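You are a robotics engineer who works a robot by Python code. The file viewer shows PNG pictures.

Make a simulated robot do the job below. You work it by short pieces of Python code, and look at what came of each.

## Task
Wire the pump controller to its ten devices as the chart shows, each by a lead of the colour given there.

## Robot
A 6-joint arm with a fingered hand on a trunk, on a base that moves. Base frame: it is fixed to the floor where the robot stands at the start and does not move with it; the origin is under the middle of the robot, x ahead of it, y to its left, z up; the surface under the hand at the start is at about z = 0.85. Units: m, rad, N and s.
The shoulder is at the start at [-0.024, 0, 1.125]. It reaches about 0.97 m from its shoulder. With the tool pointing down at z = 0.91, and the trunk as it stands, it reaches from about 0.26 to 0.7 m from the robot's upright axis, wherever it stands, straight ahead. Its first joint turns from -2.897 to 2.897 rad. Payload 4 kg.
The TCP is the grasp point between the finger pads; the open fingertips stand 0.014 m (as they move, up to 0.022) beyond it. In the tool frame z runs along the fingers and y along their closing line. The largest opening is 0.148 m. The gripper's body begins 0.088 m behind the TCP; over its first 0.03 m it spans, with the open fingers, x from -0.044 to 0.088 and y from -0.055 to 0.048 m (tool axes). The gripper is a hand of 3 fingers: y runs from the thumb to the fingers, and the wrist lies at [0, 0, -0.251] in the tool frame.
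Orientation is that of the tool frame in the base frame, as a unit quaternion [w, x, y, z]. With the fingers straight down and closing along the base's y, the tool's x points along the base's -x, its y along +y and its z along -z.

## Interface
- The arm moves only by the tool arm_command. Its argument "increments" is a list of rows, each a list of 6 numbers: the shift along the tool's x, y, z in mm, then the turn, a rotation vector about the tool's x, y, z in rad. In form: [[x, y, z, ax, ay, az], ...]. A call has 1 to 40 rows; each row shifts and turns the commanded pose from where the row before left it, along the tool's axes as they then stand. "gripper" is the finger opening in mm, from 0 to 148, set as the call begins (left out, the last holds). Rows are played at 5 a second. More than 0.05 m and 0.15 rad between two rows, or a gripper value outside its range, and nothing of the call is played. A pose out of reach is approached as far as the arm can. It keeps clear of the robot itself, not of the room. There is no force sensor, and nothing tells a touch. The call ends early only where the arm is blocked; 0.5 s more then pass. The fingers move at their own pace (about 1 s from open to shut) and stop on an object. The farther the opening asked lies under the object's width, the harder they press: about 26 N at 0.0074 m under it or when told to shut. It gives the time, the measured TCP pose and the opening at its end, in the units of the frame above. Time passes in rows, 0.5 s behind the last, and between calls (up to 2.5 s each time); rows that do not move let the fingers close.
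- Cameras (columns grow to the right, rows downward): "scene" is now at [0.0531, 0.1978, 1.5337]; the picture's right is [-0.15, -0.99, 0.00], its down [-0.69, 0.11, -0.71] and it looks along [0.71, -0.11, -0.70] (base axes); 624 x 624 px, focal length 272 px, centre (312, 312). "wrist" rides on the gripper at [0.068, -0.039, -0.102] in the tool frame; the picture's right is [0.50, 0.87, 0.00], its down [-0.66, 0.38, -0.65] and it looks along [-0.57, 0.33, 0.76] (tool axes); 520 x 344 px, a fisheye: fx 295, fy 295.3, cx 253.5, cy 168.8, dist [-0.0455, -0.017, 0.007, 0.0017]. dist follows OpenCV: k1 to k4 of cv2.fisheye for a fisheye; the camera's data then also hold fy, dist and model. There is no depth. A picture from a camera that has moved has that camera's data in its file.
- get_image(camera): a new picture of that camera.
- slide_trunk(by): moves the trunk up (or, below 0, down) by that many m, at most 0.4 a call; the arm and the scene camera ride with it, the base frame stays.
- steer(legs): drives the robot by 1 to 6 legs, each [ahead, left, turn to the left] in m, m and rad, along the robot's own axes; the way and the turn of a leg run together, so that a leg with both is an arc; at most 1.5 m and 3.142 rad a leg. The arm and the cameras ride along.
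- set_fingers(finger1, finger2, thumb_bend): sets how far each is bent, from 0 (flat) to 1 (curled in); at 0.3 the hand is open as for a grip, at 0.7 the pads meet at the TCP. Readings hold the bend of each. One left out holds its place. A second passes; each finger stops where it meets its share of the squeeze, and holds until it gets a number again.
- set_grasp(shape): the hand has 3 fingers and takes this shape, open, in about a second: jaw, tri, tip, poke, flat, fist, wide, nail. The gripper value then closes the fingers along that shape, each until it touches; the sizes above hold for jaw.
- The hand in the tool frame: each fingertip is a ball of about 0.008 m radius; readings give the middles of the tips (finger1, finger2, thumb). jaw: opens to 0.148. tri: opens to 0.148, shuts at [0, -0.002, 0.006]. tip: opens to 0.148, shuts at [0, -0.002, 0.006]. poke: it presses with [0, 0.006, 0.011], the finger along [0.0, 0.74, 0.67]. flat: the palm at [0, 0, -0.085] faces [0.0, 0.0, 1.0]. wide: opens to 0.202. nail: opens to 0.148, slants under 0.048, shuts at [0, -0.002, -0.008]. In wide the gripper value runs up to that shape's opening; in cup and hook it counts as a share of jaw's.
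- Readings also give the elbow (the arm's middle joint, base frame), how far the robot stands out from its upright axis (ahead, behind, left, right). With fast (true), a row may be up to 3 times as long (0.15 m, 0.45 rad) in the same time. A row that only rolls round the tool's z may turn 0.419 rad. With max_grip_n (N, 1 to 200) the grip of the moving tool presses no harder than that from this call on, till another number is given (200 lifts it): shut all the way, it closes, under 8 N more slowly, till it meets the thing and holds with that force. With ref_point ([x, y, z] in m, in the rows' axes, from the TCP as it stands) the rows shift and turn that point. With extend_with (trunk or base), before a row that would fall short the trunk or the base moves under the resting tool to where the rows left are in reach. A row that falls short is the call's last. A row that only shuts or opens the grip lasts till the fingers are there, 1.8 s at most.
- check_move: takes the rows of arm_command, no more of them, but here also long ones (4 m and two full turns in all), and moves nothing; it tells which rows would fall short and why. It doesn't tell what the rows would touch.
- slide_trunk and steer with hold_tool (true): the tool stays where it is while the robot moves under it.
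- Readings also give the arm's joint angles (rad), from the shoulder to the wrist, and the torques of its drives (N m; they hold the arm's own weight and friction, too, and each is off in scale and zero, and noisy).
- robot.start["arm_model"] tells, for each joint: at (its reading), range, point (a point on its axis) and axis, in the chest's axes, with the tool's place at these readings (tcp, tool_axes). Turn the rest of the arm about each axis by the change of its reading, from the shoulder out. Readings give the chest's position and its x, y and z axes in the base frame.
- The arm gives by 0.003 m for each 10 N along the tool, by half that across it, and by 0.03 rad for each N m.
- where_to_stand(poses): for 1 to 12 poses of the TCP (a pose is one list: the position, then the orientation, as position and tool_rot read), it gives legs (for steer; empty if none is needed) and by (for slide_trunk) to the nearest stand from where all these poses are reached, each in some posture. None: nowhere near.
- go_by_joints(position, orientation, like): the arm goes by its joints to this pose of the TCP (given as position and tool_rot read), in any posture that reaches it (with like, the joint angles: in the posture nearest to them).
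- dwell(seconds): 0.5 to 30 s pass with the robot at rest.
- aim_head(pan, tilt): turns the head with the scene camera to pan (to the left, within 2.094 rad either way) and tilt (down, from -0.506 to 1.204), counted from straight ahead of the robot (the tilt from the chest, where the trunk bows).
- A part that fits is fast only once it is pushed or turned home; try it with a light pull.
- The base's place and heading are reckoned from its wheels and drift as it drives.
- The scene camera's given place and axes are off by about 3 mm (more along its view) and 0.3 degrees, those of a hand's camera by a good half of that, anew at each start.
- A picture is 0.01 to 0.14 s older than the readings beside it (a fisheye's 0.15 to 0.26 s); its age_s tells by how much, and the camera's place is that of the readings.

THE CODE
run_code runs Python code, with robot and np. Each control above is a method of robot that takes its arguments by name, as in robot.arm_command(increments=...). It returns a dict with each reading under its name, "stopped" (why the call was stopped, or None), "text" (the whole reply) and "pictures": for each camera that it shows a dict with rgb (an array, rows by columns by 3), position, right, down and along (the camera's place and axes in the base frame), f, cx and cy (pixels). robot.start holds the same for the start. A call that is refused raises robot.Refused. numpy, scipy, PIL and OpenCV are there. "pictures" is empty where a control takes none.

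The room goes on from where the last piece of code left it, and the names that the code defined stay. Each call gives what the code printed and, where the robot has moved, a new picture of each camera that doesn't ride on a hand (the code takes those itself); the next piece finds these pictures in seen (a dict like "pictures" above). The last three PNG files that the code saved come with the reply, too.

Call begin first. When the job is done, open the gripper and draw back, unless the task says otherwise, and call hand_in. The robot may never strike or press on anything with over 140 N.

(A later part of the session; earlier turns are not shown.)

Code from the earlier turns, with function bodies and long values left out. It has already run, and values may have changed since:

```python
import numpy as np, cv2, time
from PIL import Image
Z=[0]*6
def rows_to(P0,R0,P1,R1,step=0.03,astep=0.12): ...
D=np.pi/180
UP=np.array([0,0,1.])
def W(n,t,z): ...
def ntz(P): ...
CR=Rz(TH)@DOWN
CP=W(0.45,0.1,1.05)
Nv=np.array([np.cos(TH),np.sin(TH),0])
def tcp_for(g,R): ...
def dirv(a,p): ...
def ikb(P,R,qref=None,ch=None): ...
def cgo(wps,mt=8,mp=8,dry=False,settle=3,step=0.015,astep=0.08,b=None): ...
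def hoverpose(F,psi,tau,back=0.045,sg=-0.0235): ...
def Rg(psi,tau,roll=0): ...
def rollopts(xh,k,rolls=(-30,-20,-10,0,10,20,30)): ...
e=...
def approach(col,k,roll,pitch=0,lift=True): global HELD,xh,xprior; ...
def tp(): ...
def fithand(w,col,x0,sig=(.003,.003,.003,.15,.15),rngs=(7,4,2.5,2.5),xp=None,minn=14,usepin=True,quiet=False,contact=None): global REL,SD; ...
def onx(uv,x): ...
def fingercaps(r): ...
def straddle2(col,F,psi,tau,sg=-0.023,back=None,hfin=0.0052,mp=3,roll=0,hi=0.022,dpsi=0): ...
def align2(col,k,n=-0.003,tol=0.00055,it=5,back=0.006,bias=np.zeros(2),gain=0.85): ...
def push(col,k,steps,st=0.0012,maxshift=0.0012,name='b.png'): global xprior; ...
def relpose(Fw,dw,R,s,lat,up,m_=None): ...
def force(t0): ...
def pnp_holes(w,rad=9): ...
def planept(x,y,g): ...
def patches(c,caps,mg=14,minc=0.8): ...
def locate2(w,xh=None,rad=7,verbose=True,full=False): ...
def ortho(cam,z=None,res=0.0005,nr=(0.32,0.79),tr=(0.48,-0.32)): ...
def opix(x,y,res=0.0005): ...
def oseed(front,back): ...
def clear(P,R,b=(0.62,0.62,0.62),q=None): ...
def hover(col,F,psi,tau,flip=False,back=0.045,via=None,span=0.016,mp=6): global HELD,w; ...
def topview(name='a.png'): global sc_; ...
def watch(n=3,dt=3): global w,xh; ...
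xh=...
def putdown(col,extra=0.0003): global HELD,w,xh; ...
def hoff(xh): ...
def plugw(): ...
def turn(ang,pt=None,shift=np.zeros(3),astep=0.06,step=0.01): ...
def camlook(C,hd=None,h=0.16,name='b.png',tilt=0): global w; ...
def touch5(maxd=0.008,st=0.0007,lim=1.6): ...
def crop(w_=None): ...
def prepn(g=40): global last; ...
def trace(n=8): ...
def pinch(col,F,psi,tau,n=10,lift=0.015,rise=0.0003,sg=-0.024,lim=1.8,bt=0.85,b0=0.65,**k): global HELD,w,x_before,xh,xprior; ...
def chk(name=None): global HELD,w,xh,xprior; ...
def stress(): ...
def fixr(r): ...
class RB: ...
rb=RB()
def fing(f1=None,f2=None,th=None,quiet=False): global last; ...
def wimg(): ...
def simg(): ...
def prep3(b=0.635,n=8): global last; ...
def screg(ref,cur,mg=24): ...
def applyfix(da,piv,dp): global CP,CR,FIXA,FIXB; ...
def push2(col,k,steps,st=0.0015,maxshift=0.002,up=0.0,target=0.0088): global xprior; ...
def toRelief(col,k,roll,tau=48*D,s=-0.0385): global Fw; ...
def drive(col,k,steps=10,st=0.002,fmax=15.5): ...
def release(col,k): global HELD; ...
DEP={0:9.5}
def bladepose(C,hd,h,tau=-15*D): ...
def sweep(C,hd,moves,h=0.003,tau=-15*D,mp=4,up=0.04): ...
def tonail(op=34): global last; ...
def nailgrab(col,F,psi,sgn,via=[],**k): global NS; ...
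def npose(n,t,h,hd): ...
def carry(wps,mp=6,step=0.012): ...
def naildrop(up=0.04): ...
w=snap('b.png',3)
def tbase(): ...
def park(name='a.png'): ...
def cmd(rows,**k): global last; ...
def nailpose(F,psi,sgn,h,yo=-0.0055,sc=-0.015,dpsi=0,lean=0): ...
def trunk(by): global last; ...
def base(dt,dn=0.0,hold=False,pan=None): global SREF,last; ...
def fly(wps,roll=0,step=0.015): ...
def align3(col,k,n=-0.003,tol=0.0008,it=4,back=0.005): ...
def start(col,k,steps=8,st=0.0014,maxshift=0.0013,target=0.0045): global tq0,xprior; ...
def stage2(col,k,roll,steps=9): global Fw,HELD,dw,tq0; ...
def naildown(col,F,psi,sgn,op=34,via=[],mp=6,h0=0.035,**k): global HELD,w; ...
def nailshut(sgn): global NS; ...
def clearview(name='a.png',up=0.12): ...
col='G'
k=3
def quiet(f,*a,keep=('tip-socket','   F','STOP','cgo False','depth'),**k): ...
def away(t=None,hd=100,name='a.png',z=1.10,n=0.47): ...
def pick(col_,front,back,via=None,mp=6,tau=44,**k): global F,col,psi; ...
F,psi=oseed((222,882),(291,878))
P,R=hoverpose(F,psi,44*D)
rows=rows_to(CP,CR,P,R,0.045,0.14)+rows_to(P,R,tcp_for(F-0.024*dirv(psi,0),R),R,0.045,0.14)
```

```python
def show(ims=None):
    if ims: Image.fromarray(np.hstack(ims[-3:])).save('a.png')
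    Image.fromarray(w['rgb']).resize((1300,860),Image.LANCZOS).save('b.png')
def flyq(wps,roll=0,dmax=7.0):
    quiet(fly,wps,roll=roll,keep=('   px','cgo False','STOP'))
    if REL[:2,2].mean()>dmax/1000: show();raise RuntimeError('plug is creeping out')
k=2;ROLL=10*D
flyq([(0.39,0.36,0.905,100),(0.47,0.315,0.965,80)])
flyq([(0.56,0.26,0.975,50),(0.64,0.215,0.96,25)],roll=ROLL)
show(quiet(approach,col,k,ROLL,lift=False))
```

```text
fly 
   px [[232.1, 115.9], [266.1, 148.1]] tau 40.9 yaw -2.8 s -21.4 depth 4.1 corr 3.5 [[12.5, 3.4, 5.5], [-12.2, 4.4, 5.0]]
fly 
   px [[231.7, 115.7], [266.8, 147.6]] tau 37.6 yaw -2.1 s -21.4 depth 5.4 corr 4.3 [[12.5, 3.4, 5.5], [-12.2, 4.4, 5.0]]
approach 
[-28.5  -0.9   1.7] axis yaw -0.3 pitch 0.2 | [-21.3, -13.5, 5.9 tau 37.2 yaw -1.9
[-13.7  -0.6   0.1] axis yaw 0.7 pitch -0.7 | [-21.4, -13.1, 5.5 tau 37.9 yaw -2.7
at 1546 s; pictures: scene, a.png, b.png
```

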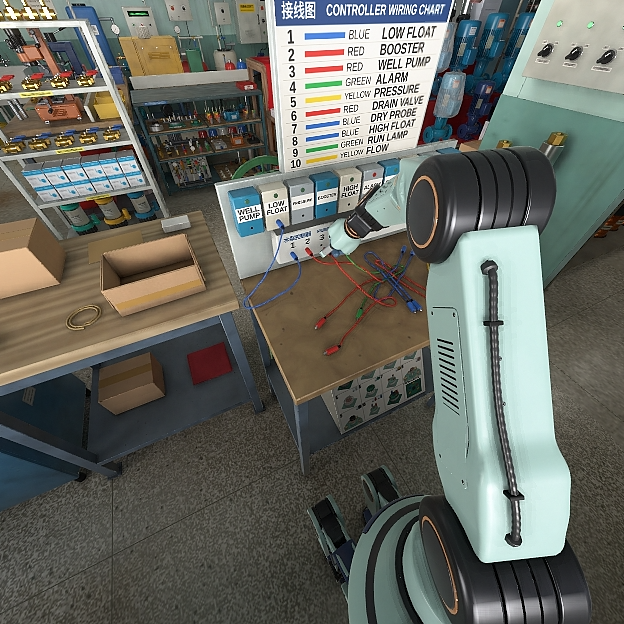

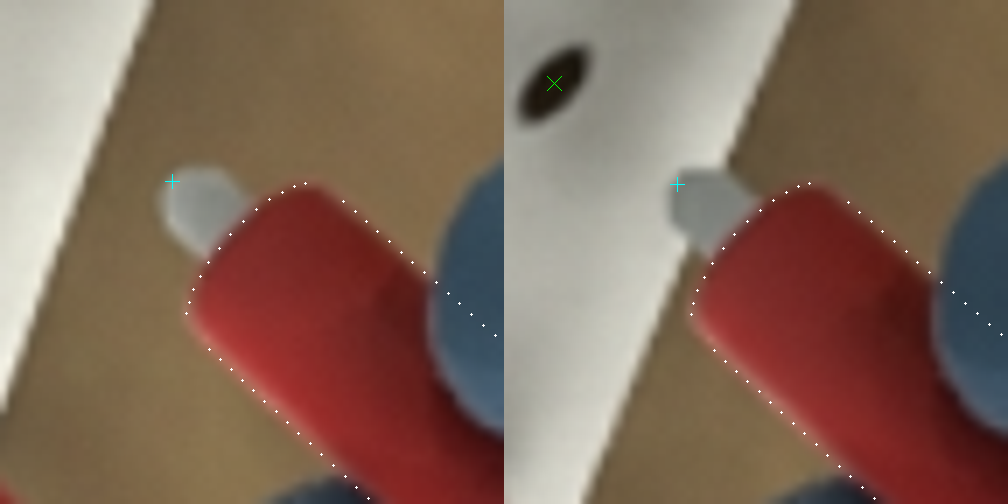

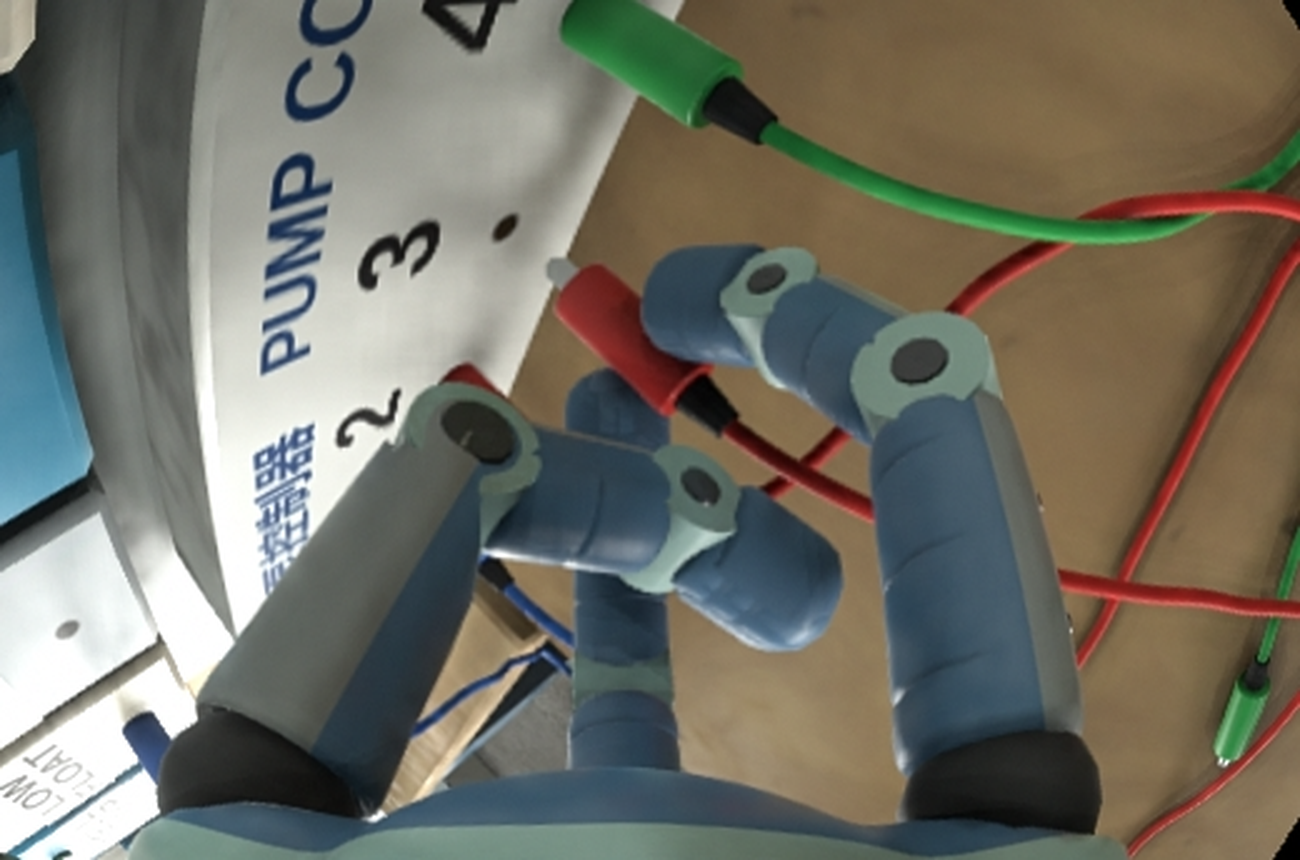

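```python
def insert(col,k,roll):
    quiet(align3,col,k)
    if np.linalg.norm(e[1:])>0.0012: show();raise RuntimeError('not aligned')
    quiet(start,col,k,steps=11,target=0.0035)
    if e[0]<0.0027 or np.linalg.norm(e[1:])>0.0028: raise RuntimeError('not started')
    quiet(stage2,col,k,roll,steps=11)
    if e[0]<0.0085: raise RuntimeError('not home')
    im=quiet(release,col,k);show([im]);print({a:float(b) for a,b in DEP.items()})
insert(col,k,ROLL)
away(0.42,name='c.png')
```

```text
align3 
[-2.6  0.8 -0.7] axis yaw 0.8 pitch -0.8 | [-21.4, -13.2, 5.6 tau 38.1 yaw -2.7
[-3.5 -0.6  1.3] axis yaw 0.2 pitch -0.3 | [-21.4, -13.3, 5.8 tau 37.5 yaw -2.3
[-3.3  0.7 -0.8] axis yaw 0.7 pitch -1.0 | [-21.4, -13.1, 5.5 tau 38.3 yaw -2.6
[-3.   0.8 -0. ] axis yaw 1.5 pitch -1.2 | [-21.5, -12.9, 5.3 tau 38.5 yaw -3.3
start 
[-1.1  0.6  0.8] axis yaw 1.4 pitch -1.3 | [-21.3, -12.8, 5.1 tau 38.6 yaw -3.1   F [-0.  -0.3 -0. ] s -21.2
[-0.4  0.   0.3] axis yaw 0.6 pitch -0.4 | [-21.4, -13.3, 5.9 tau 37.6 yaw -2.5   F [ 0.7 -0.1 -0.7] s -21.4
[0.9 0.2 0.5] axis yaw -0.0 pitch 0.3 | [-21.8, -14.2, 5.5 tau 36.8 yaw -2.1   F [ 1.  -0.3 -0.3] s -21.5
[ 0.9 -0.4  1. ] axis yaw 1.3 pitch 0.0 | [-21.1, -13.3, 4.3 tau 37.2 yaw -3.3   F [ 1.6 -0.4 -0.2] s -20.6
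[ 1.  -0.5  1.2] axis yaw 2.2 pitch -2.5 | [-20.7, -12.9, 3.8 tau 39.9 yaw -3.7   F [ 3.3 -0.  -0.4] s -20.1
[ 1.6 -1.   1.5] axis yaw 2.2 pitch -0.5 | [-21.2, -12.7, 3.7 tau 38.0 yaw -4.2   F [ 5.2 -0.1 -0.8] s -20.6
[ 2.5 -1.1  1.6] axis yaw -0.7 pitch 3.4 | [-20.3, -13.5, 5.4 tau 33.6 yaw -2.0   F [ 5.8  0.2 -0.5] s -20.2
[ 3.1 -1.3  1.8] axis yaw 0.8 pitch 2.0 | [-21.4, -13.4, 4.4 tau 35.2 yaw -3.1   F [ 7.  -0.2 -0.8] s -21.0
[ 3.5 -1.   1.5] axis yaw 0.3 pitch 1.1 | [-20.3, -13.4, 4.8 tau 36.0 yaw -2.5   F [ 6.8  0.  -0.7] s -20.2
stage2 
[ 3.7 -0.2  0.7] axis yaw 1.7 pitch 0.4 | [-29.1, -20.9, 0.9 tau 36.9 yaw -3.7
[3.7 0.  0.4] axis yaw 2.1 pitch -0.2 | [-42.6, -21.3, -4.9 tau 48.5 yaw -2.3
[3.9 0.3 0.1] axis yaw 2.2 pitch -4.2 | [-37.0, -8.6, -2.3 tau 52.5 yaw -1.5
[4.1 0.4 0.1] axis yaw 1.5 pitch -3.3 | [-36.0, -8.5, -1.9 tau 51.4 yaw -1.1   F [5.1 0.2 0.9]
[ 5.3  1.2 -0.8] axis yaw -0.0 pitch -3.1 | [-36.1, -10.2, 0.4 tau 50.9 yaw 0.5   F [ 6.7 -0.8  1.6]
[ 3.8 -0.1  0.4] axis yaw 0.6 pitch -5.4 | [-34.7, -8.9, -3.3 tau 53.2 yaw 0.2   F [11.1 -0.6  1.1]
[4.9 0.2 0.1] axis yaw 2.9 pitch -2.5 | [-34.9, -6.9, -5.0 tau 50.7 yaw -2.6   F [11.4 -0.7  2. ]
[6.2 0.1 0.3] axis yaw 2.6 pitch -2.8 | [-34.5, -6.8, -6.1 tau 50.9 yaw -2.2   F [11.8 -0.9  1.1]
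[ 9.2  0.6 -0.3] axis yaw 0.8 pitch -2.1 | [-35.1, -7.4, -3.8 tau 49.9 yaw -0.6   F [11.2 -1.1  3.2]
[8.8 0.2 0.2] axis yaw 0.8 pitch -0.7 | [-35.9, -7.2, -5.4 tau 48.5 yaw -0.8   F [13.6 -1.5  2.5]
[ 9.3  0.5 -0.1] axis yaw -0.0 pitch -0.0 | [-34.9, -8.6, -3.9 tau 47.6 yaw -0.1   F [14.8 -2.5  1.1]
[9.1 0.4 0.1] axis yaw 0.4 pitch -0.1 | [-34.1, -8.4, -5.1 tau 47.8 yaw -0.4   F [16.2 -3.7  1.5]
release 
[9.1 0.4 0. ] axis yaw 0.1 pitch -0.1 | [-36.2, -20.7, -7.4 tau 48.0 yaw -0.3
{0: 9.5, 1: 9.1, 11: 9.5, 3: 8.7, 2: 9.1}
cgo True 18 rows dip 0 err 0.0000 jump 0.15 table 115.5 tip panel 33.1 tip-plug2 j6 0.47..1.34 qend [0.08 0.04 0.   1.61 0.37 1.34 1.42]
at ntz [0.4699 0.4232 1.1016] err [-0.7  3.1  1.6] [-4.3  0.3 -1.6] j [0.073, 0.044, 0.0, 1.613, 0.367, 1.333, 1.433]
at 1583 s; pictures: scene, a.png, b.png, c.png
```

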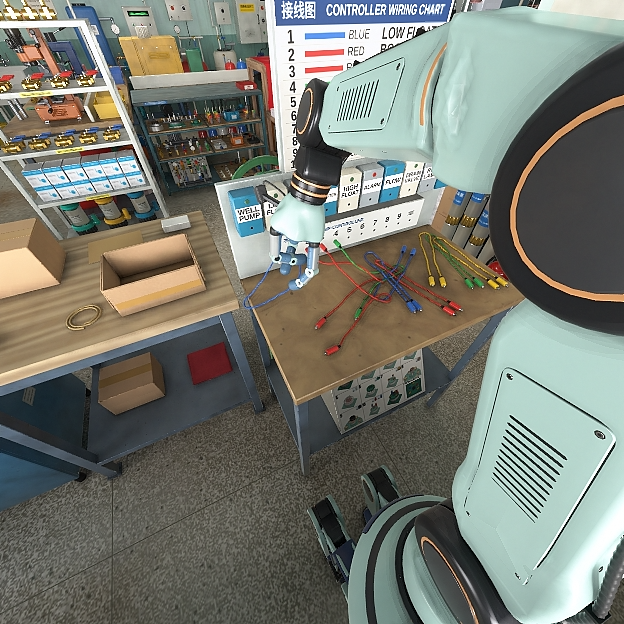

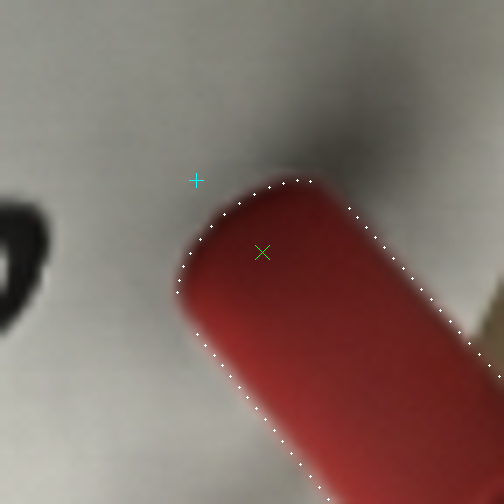

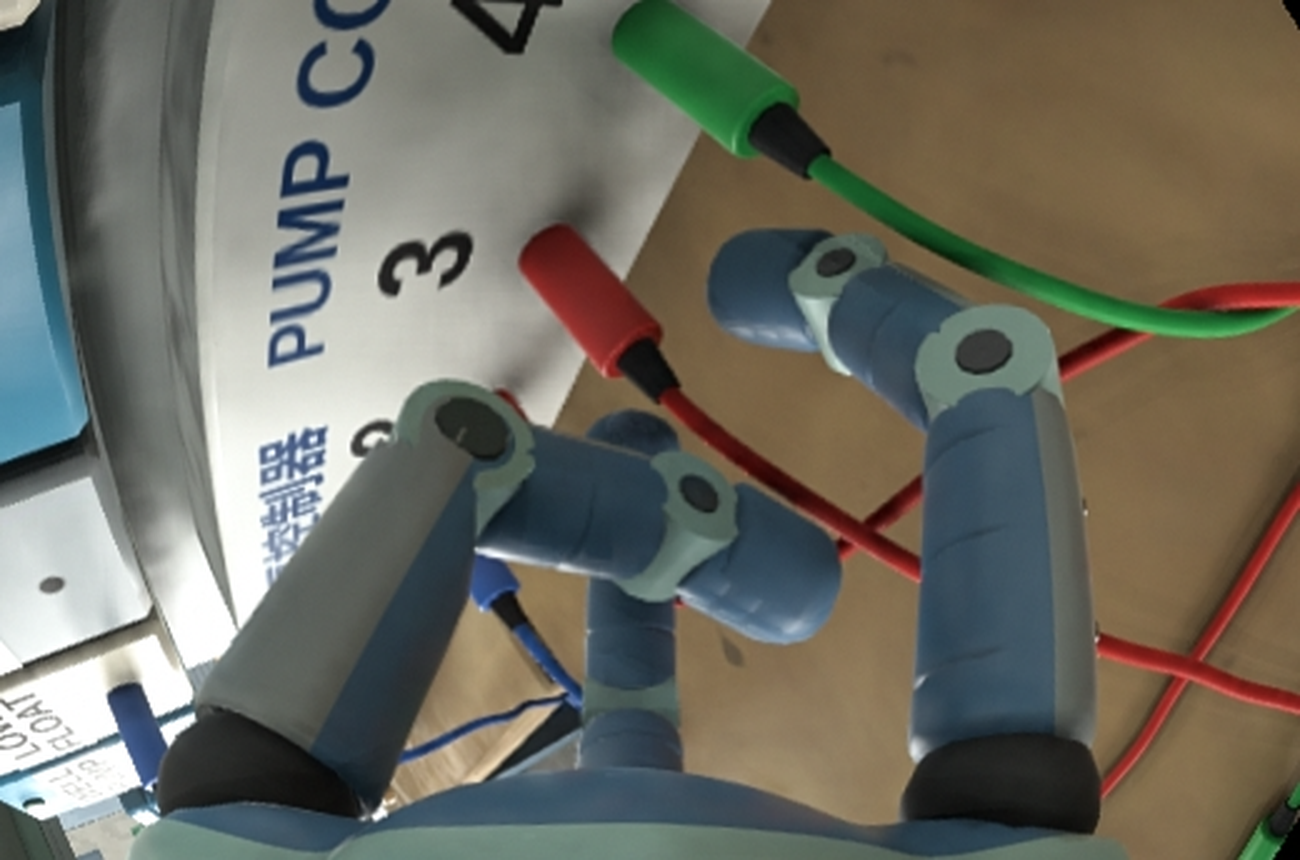

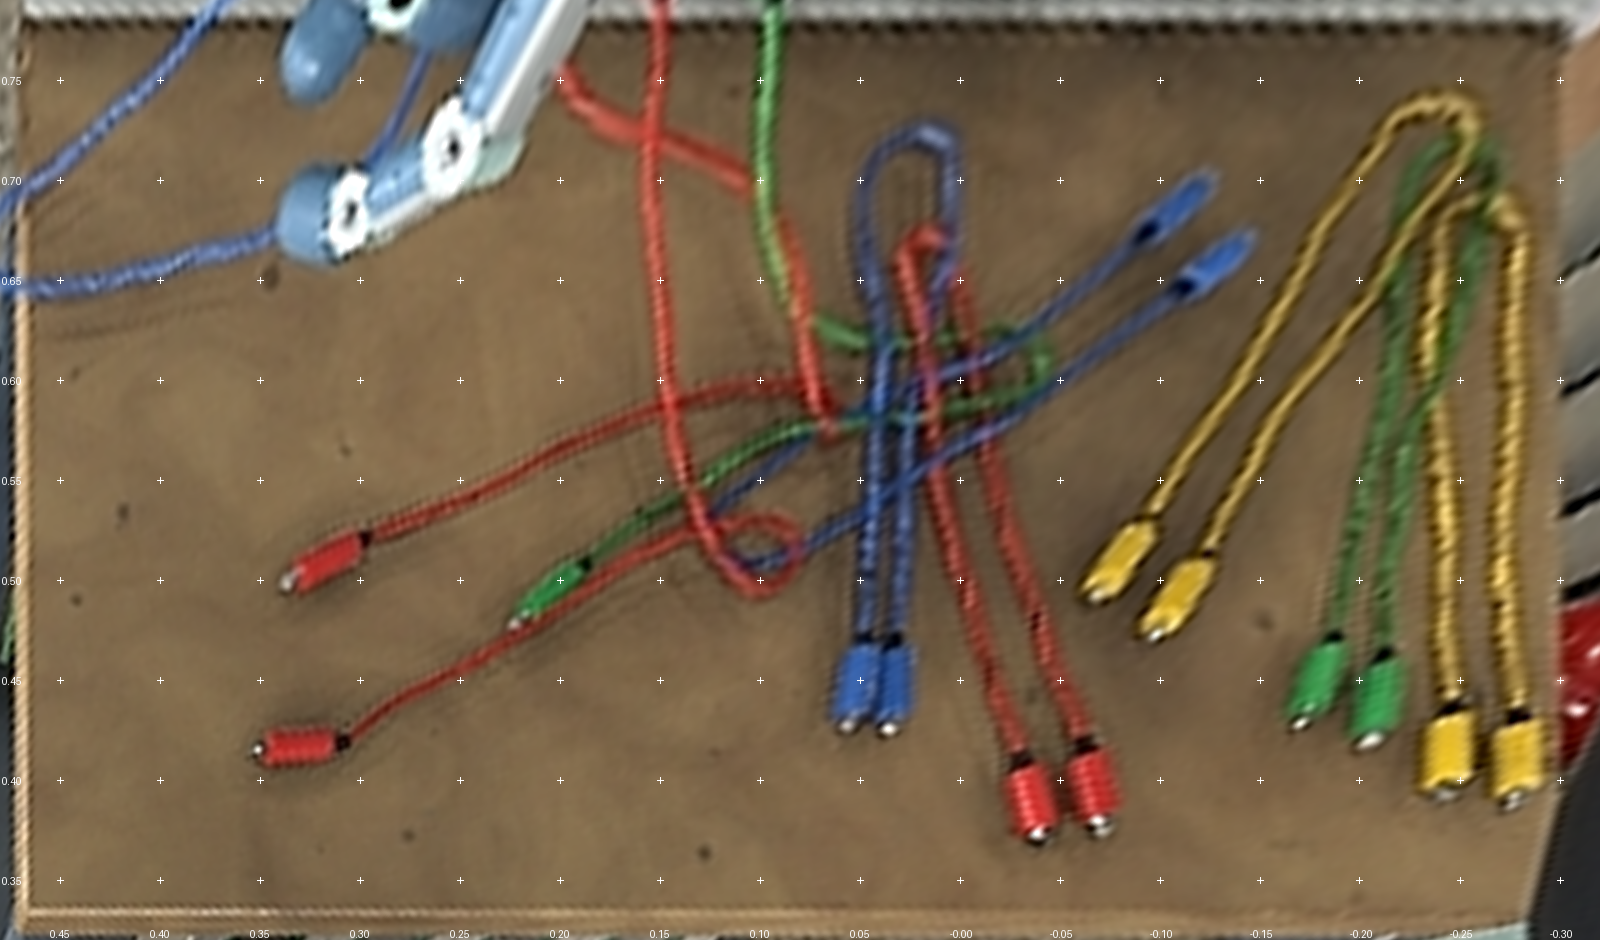

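```python
base(0.19,pan=-0.66,hold=True)
pick('R',(266,748),(335,744))
rollopts(xh,10,(0,5,10,15))
```

```text
[-0.0703, 0.5503, 0.196] [] None
resync [0.3784 0.5046 1.1002] [-0.3 -1.1 -0.7]
screg 71 panel 36 x [-0.7  0.1  0.2 -0.1  0.8 -0.8] res med 0.22
tbase 0.555 nbase -0.026
[0.4161 0.3447 0.856 ] 104.80476036691523
hover 
cgo True 12 rows dip 0 err 0.0000 jump 0.06 table 31.7 tip panel 143.7 cam-plug11 j6 1.51..1.61 qend [0.77 0.73 0.   1.32 0.6  1.61 0.53]
coarse 1.00 moved 2.1 mm
fit ntz [0.4156 0.347  0.8552] psi 105.4 pitch -0.1 {0: (48, 0.07), 1: (13, 0.02), 3: (9, -0.09), 4: (5, -0.19)}
pinch 
tips rel plug (along,left,up) f1,f2,th [[-23.0, -16.9, 14.7], [-23.5, 19.4, 14.9], [-67.2, 1.3, 34.5]]
tips rel plug (along,left,up) f1,f2,th [[-24.1, -17.9, 9.4], [-24.3, 18.4, 9.8], [-68.1, 0.8, 29.3]]
tips rel plug (along,left,up) f1,f2,th [[-23.3, -18.5, 5.8], [-23.5, 17.8, 6.0], [-67.3, 0.1, 25.6]]
touch after 6.0 mm [ 2.12  1.08 -0.4 ] z 0.8683
tips rel plug (along,left,up) f1,f2,th [[-20.2, -16.2, 2.4], [-23.9, 13.4, 1.9], [-67.1, -2.6, 20.1]]
depth 4.5 h0 1.6
[[13.6, 5.2, 4.8], [-11.3, 5.1, 3.2], [0.7, 28.0, -41.2]] [[-21.4, -13.2, 3.9], [-23.6, 11.6, 5.1], [-69.4, -2.7, 23.5]] tau 41.1 yaw 2.8
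10 0: j5 0.50 j6 0.58/0.53 j7 2.49 e0.000
   5: j5 0.62 j6 0.64/0.60 j7 2.43 e0.000
   10: j5 0.73 j6 0.70/0.67 j7 2.38 e0.000
   15: j5 0.82 j6 0.76/0.73 j7 2.35 e0.000
at 1611 s; pictures: scene, b.png, a.png
```

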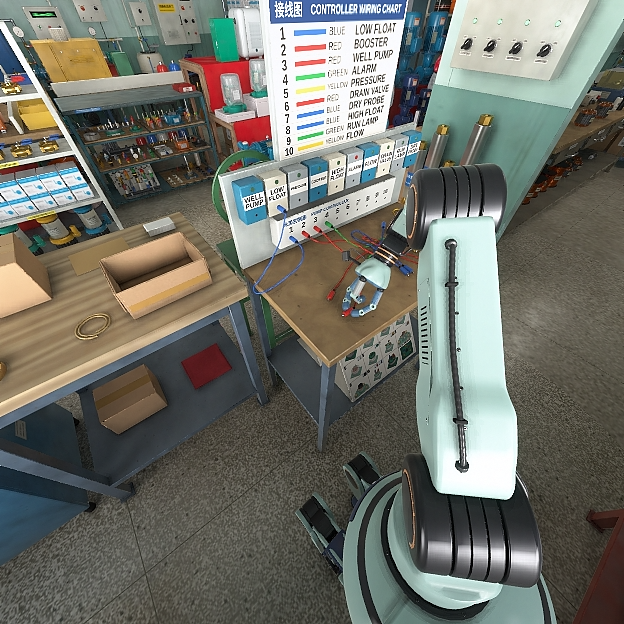

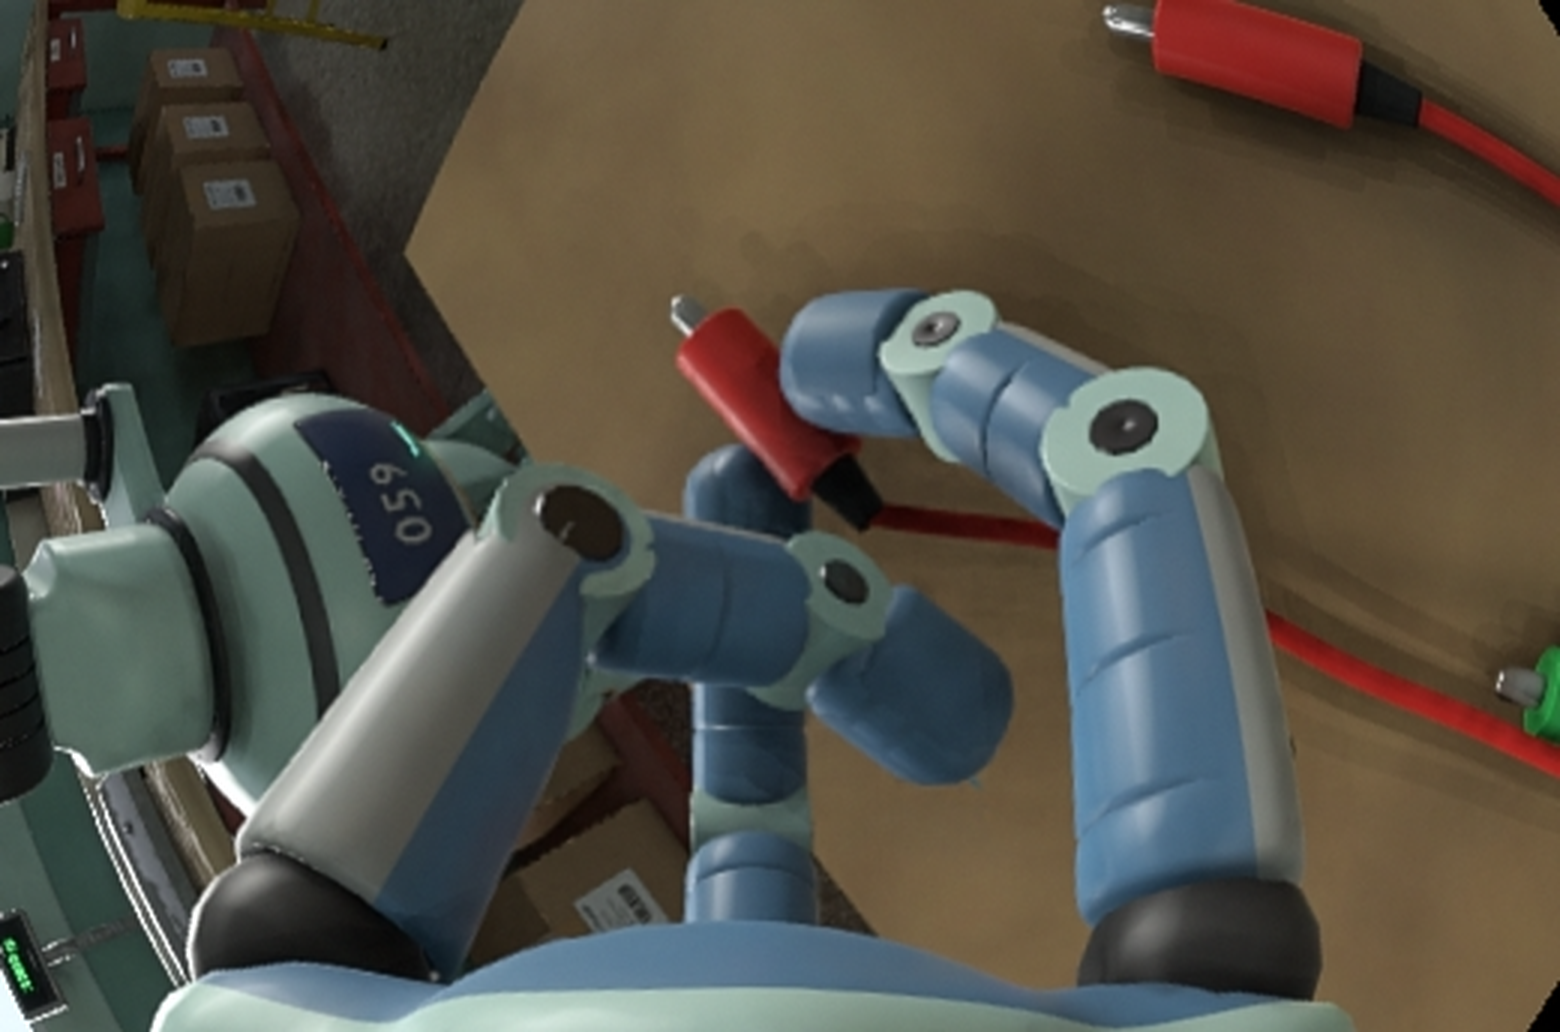

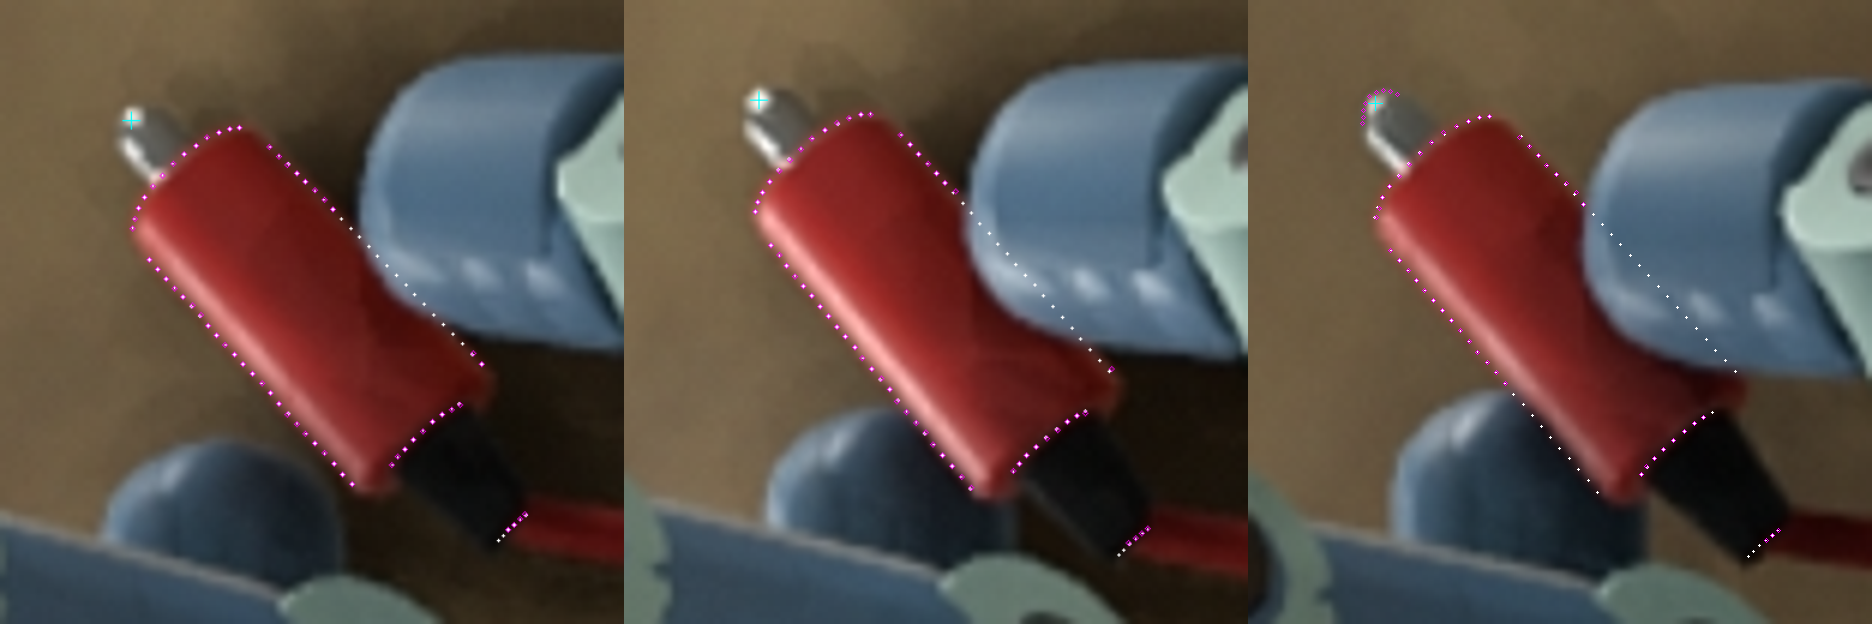

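```python
k=10;ROLL=5*D
flyq([(0.425,0.355,0.93,100),(0.46,0.37,1.02,85)])
flyq([(0.54,0.40,1.07,55),(0.64,0.415,1.065,25)],roll=ROLL)
show(quiet(approach,col,k,ROLL,lift=False))
```

```text
fly 
   px [[236.2, 112.6], [268.1, 148.4]] tau 41.7 yaw 2.3 s -22.1 depth 3.7 corr 3.3 [[13.6, 5.2, 4.8], [-11.3, 5.1, 3.2]]
fly 
   px [[236.7, 113.1], [268.9, 148.3]] tau 41.5 yaw 1.5 s -22.0 depth 4.4 corr 4.0 [[13.6, 5.2, 4.8], [-11.3, 5.1, 3.2]]
approach 
[-27.7  -1.9   1.9] axis yaw 0.2 pitch 1.4 | [-21.3, -12.8, 4.2 tau 40.2 yaw 1.3
[-14.1  -0.2   1.1] axis yaw 1.1 pitch -1.0 | [-21.0, -12.1, 3.0 tau 41.6 yaw 0.4
at 1621 s; pictures: scene, a.png, b.png
```

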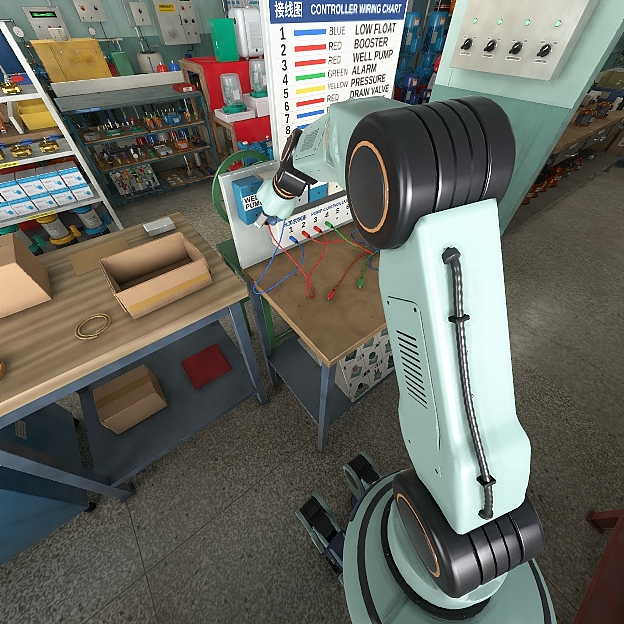

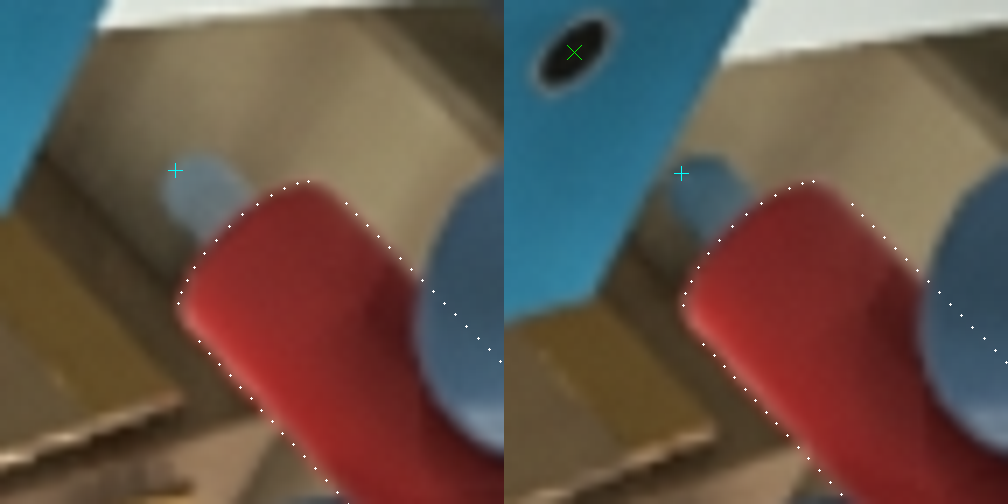

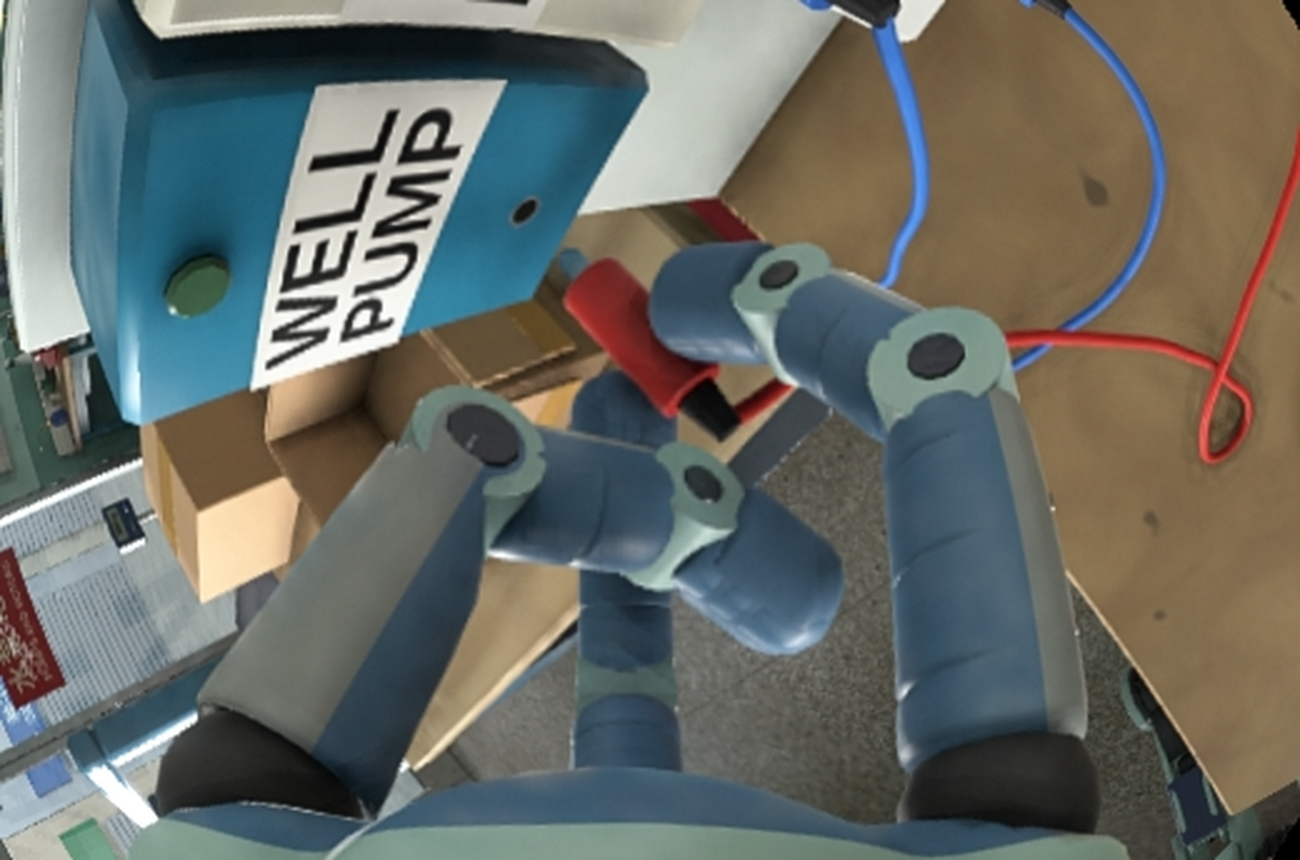

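```python
insert(col,k,ROLL)
cgo([(CP+0.05*UP-0.06*Nv,CR),(W(0.47,0.45,1.15),Rg(80*D,20*D))],step=0.03,astep=0.12,settle=1)
topview('c.png')
```

```text
align3 
[ 0.1  1.  -1.5] axis yaw -1.2 pitch 2.9 | [-21.3, -13.4, 5.3 tau 37.5 yaw 2.4
[-3.7 -0.5  0.4] axis yaw -0.8 pitch 2.7 | [-21.5, -13.5, 5.6 tau 37.8 yaw 2.1
start 
[-2.6 -0.5  0.7] axis yaw 0.0 pitch 1.0 | [-21.2, -12.7, 4.1 tau 39.5 yaw 1.3   F [-0.8 -0.4  0.2] s -22.0
[-0.1  0.2  0. ] axis yaw -1.6 pitch 3.3 | [-21.3, -13.6, 5.7 tau 37.0 yaw 2.7   F [-0.4 -0.1  0.4] s -22.4
[0.3 0.1 1.1] axis yaw -0.3 pitch 2.6 | [-20.9, -12.5, 3.8 tau 37.8 yaw 1.4   F [-0.2 -0.1  0.2] s -21.7
[1.1 0.3 0.8] axis yaw 0.5 pitch -0.2 | [-20.4, -11.1, 2.8 tau 40.7 yaw 1.0   F [1.4 0.  0.1] s -21.2
[1.6 0.1 0.9] axis yaw 0.4 pitch -1.0 | [-21.2, -11.5, 3.9 tau 41.5 yaw 1.1   F [ 3.1  0.1 -0.2] s -21.8
[2.4 0.1 0.9] axis yaw -1.1 pitch 2.1 | [-20.9, -12.2, 5.1 tau 38.3 yaw 2.4   F [ 3.  -0.1 -0.1] s -21.7
[ 2.8 -0.1  1.1] axis yaw -1.0 pitch -0.6 | [-20.3, -11.9, 4.8 tau 41.0 yaw 2.3   F [ 4.1  0.  -0.1] s -21.0
[3.4 0.1 0.9] axis yaw -1.1 pitch -1.6 | [-19.8, -11.6, 2.8 tau 42.0 yaw 2.7   F [4.7 0.1 0.3] s -20.4
[ 2.7 -0.5  1.3] axis yaw 0.7 pitch -1.3 | [-18.6, -10.6, 2.0 tau 41.6 yaw 0.8   F [ 3.8 -0.1 -0. ] s -18.8
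stage2 
[4.1 0.2 0.9] axis yaw -3.6 pitch 5.2 | [-27.0, -22.7, 1.9 tau 35.0 yaw 4.6
[ 4.2  0.6 -0.1] axis yaw -2.2 pitch 2.6 | [-41.4, -21.2, -5.7 tau 45.4 yaw 2.0
[4.1 0.5 0. ] axis yaw -2.3 pitch 2.8 | [-40.6, -21.8, -4.6 tau 45.1 yaw 2.0
[ 4.7  0.9 -0.4] axis yaw -2.6 pitch 3.1 | [-42.2, -22.3, -2.9 tau 44.8 yaw 2.4
[ 4.6  0.8 -0.3] axis yaw -3.2 pitch -1.5 | [-37.0, -10.1, 0.3 tau 49.2 yaw 3.4
[ 4.7  0.8 -0.2] axis yaw -1.5 pitch -2.1 | [-37.4, -10.2, -0.5 tau 50.0 yaw 1.6   F [ 4.3 -0.4  0.1]
[ 5.   0.7 -0.1] axis yaw -0.8 pitch -1.8 | [-37.8, -10.2, -1.0 tau 49.8 yaw 1.0   F [ 6.9 -0.3  0.2]
[5.4 0.5 0. ] axis yaw -0.8 pitch -0.0 | [-35.1, -11.0, -0.3 tau 47.9 yaw 0.9   F [ 9.5 -0.3  0.9]
[ 7.4  0.9 -0.5] axis yaw 0.4 pitch -2.8 | [-35.2, -10.0, -1.0 tau 50.7 yaw -0.0   F [11.  -0.2  0.3]
[ 9.3  0.8 -0.5] axis yaw -0.4 pitch -3.0 | [-35.1, -10.3, -1.2 tau 50.8 yaw 0.7   F [10.6 -0.3  1.4]
[ 9.8  0.6 -0.2] axis yaw -0.3 pitch -1.3 | [-34.8, -9.6, -1.5 tau 49.2 yaw 0.5   F [12.3 -0.9  1.5]
[ 9.9  0.6 -0.1] axis yaw -0.7 pitch 0.0 | [-35.3, -9.5, -1.2 tau 47.7 yaw 0.7   F [15.1 -0.3  2.2]
[10.4  0.7 -0.2] axis yaw -1.3 pitch 1.0 | [-34.8, -9.5, -1.6 tau 46.7 yaw 1.3   F [17.9  0.5  1.8]
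release 
[10.9  1.1 -0.7] axis yaw -1.4 pitch 0.9 | [-39.2, -23.1, -5.5 tau 47.1 yaw 1.2
{0: 9.5, 1: 9.1, 11: 9.5, 3: 8.7, 2: 9.1, 10: 10.9}
cgo True 15 rows dip 0 err 0.0000 jump 0.09 table 233.6 tip panel 41.6 tip-plug10 j6 0.51..1.49 qend [0.48 0.07 0.   1.46 0.43 1.49 1.43]
at ntz [0.4686 0.4519 1.1497] err [-1.8  1.6 -0.3] [0.1 0.3 3.9] j [0.471, 0.066, 0.0, 1.464, 0.435, 1.489, 1.431]
at 1656 s; pictures: scene, a.png, b.png, c.png
```

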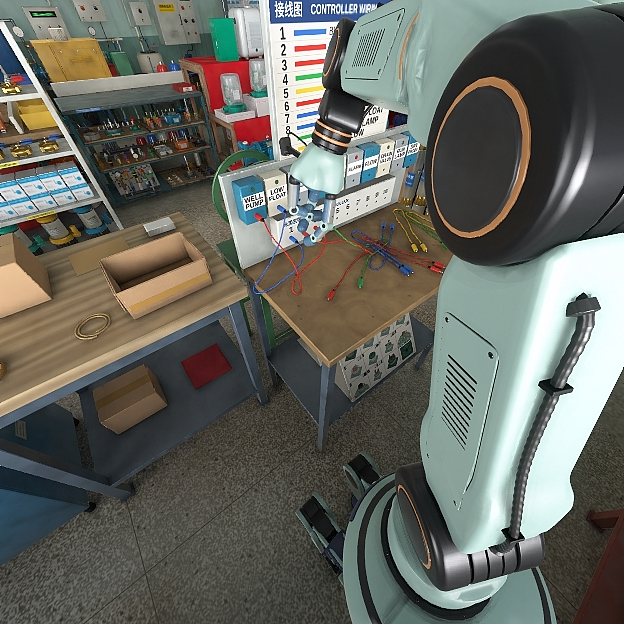

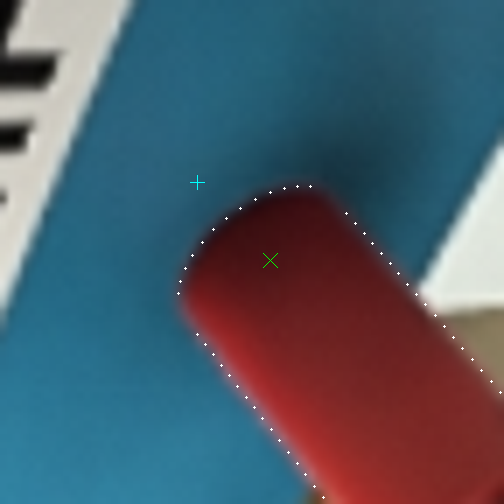

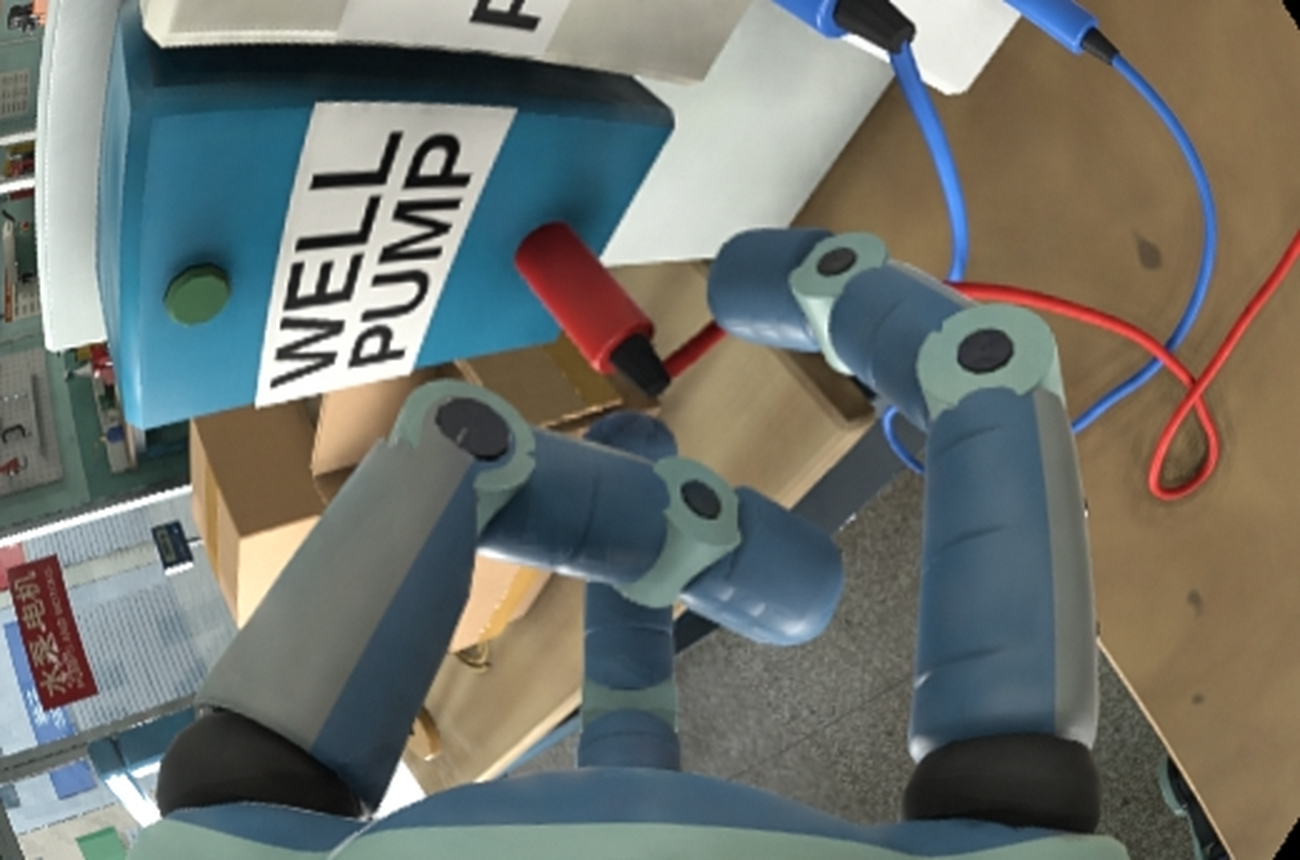

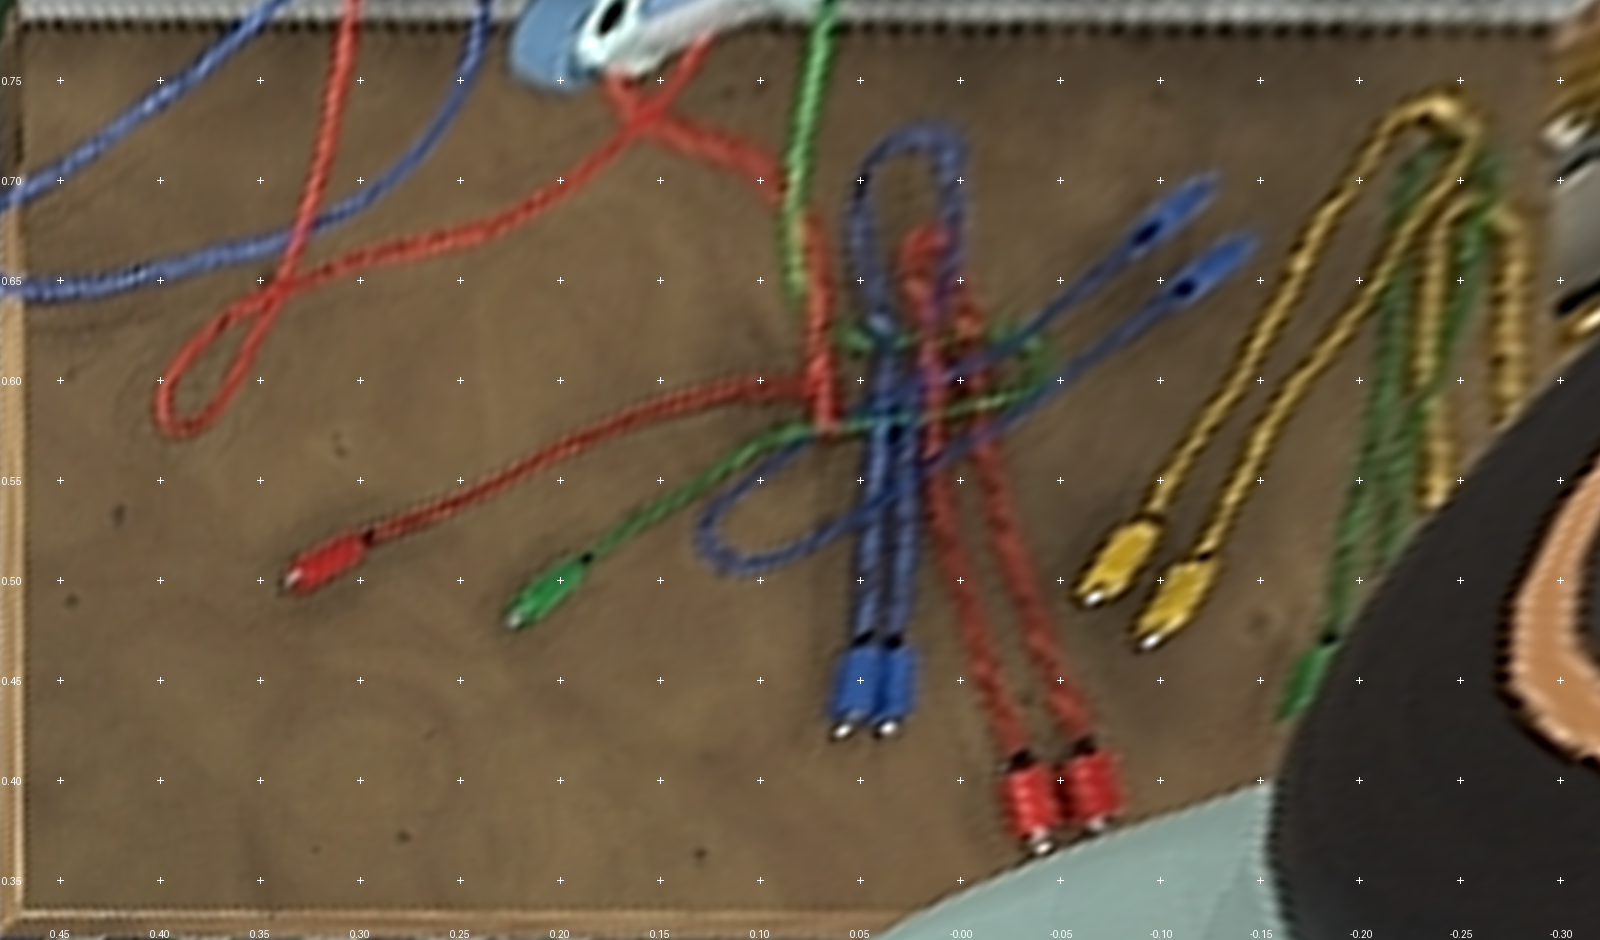

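```python
cgo([(W(0.47,0.50,1.12),Rg(170*D,0))],step=0.03,astep=0.14,settle=0)
base(-0.45,pan=-0.40)
trunk(0.11)
topview('a.png')
for z in (1.2,1.3,1.4,1.45):
    for n in (0.45,0.52):
        q,e_=ikb(W(n,0.0,z),Rg(230*D,0));print(z,n,np.round(q,2),'%.3f'%e_)
```

```text
cgo True 12 rows dip 0 err 0.0000 jump 0.10 table 255.3 tip panel 174.0 cam j6 1.40..1.48 qend [0.14 0.04 0.   1.52 0.03 1.4  0.23]
at ntz [0.4692 0.5005 1.1193] err [-0.9  0.4 -0.7] [0.  0.  1.8] j [0.14, 0.045, 0.0, 1.513, 0.024, 1.401, 0.234]
[0.0186, 0.1127, 0.198] [] None
resync [0.449  0.1435 1.1207] [-0.3 -0.2  0.4]
screg 45 panel 29 x [-1.1 -1.6  4.4  0.1 -0.5 -0.1] res med 0.37
tbase 0.105 nbase -0.027
[-0.297, 0.02] [-0.02525450479746195, 0.10239033862486796, 1.1513000000000004] [] [ 0.4  0.5 -2.1]
resync [0.449  0.1439 1.1187] [ 0.2 -0.4 -0.6]
1.2 0.45 [ 0.27  0.05  0.    1.7   0.03  1.28 -0.94] 0.000
1.2 0.52 [ 0.23  0.24  0.    1.45  0.02  1.35 -0.9 ] 0.000
1.3 0.45 [ 0.28  0.04  0.    1.43  0.03  1.57 -0.94] 0.000
1.3 0.52 [ 0.23  0.25  0.    1.15  0.02  1.65 -0.9 ] 0.000
1.4 0.45 [ 0.28  0.13  0.    1.02  0.03  1.9  -0.94] 0.000
1.4 0.52 [ 0.24  0.42  0.    0.56  0.03  2.01 -0.89] 0.020
1.45 0.45 [ 0.29  0.25  0.    0.66  0.03  2.01 -0.93] 0.045
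1.45 0.52 [ 0.24  0.57  0.    0.12  0.03  2.01 -0.89] 0.086
at 1668 s; pictures: scene, a.png
```

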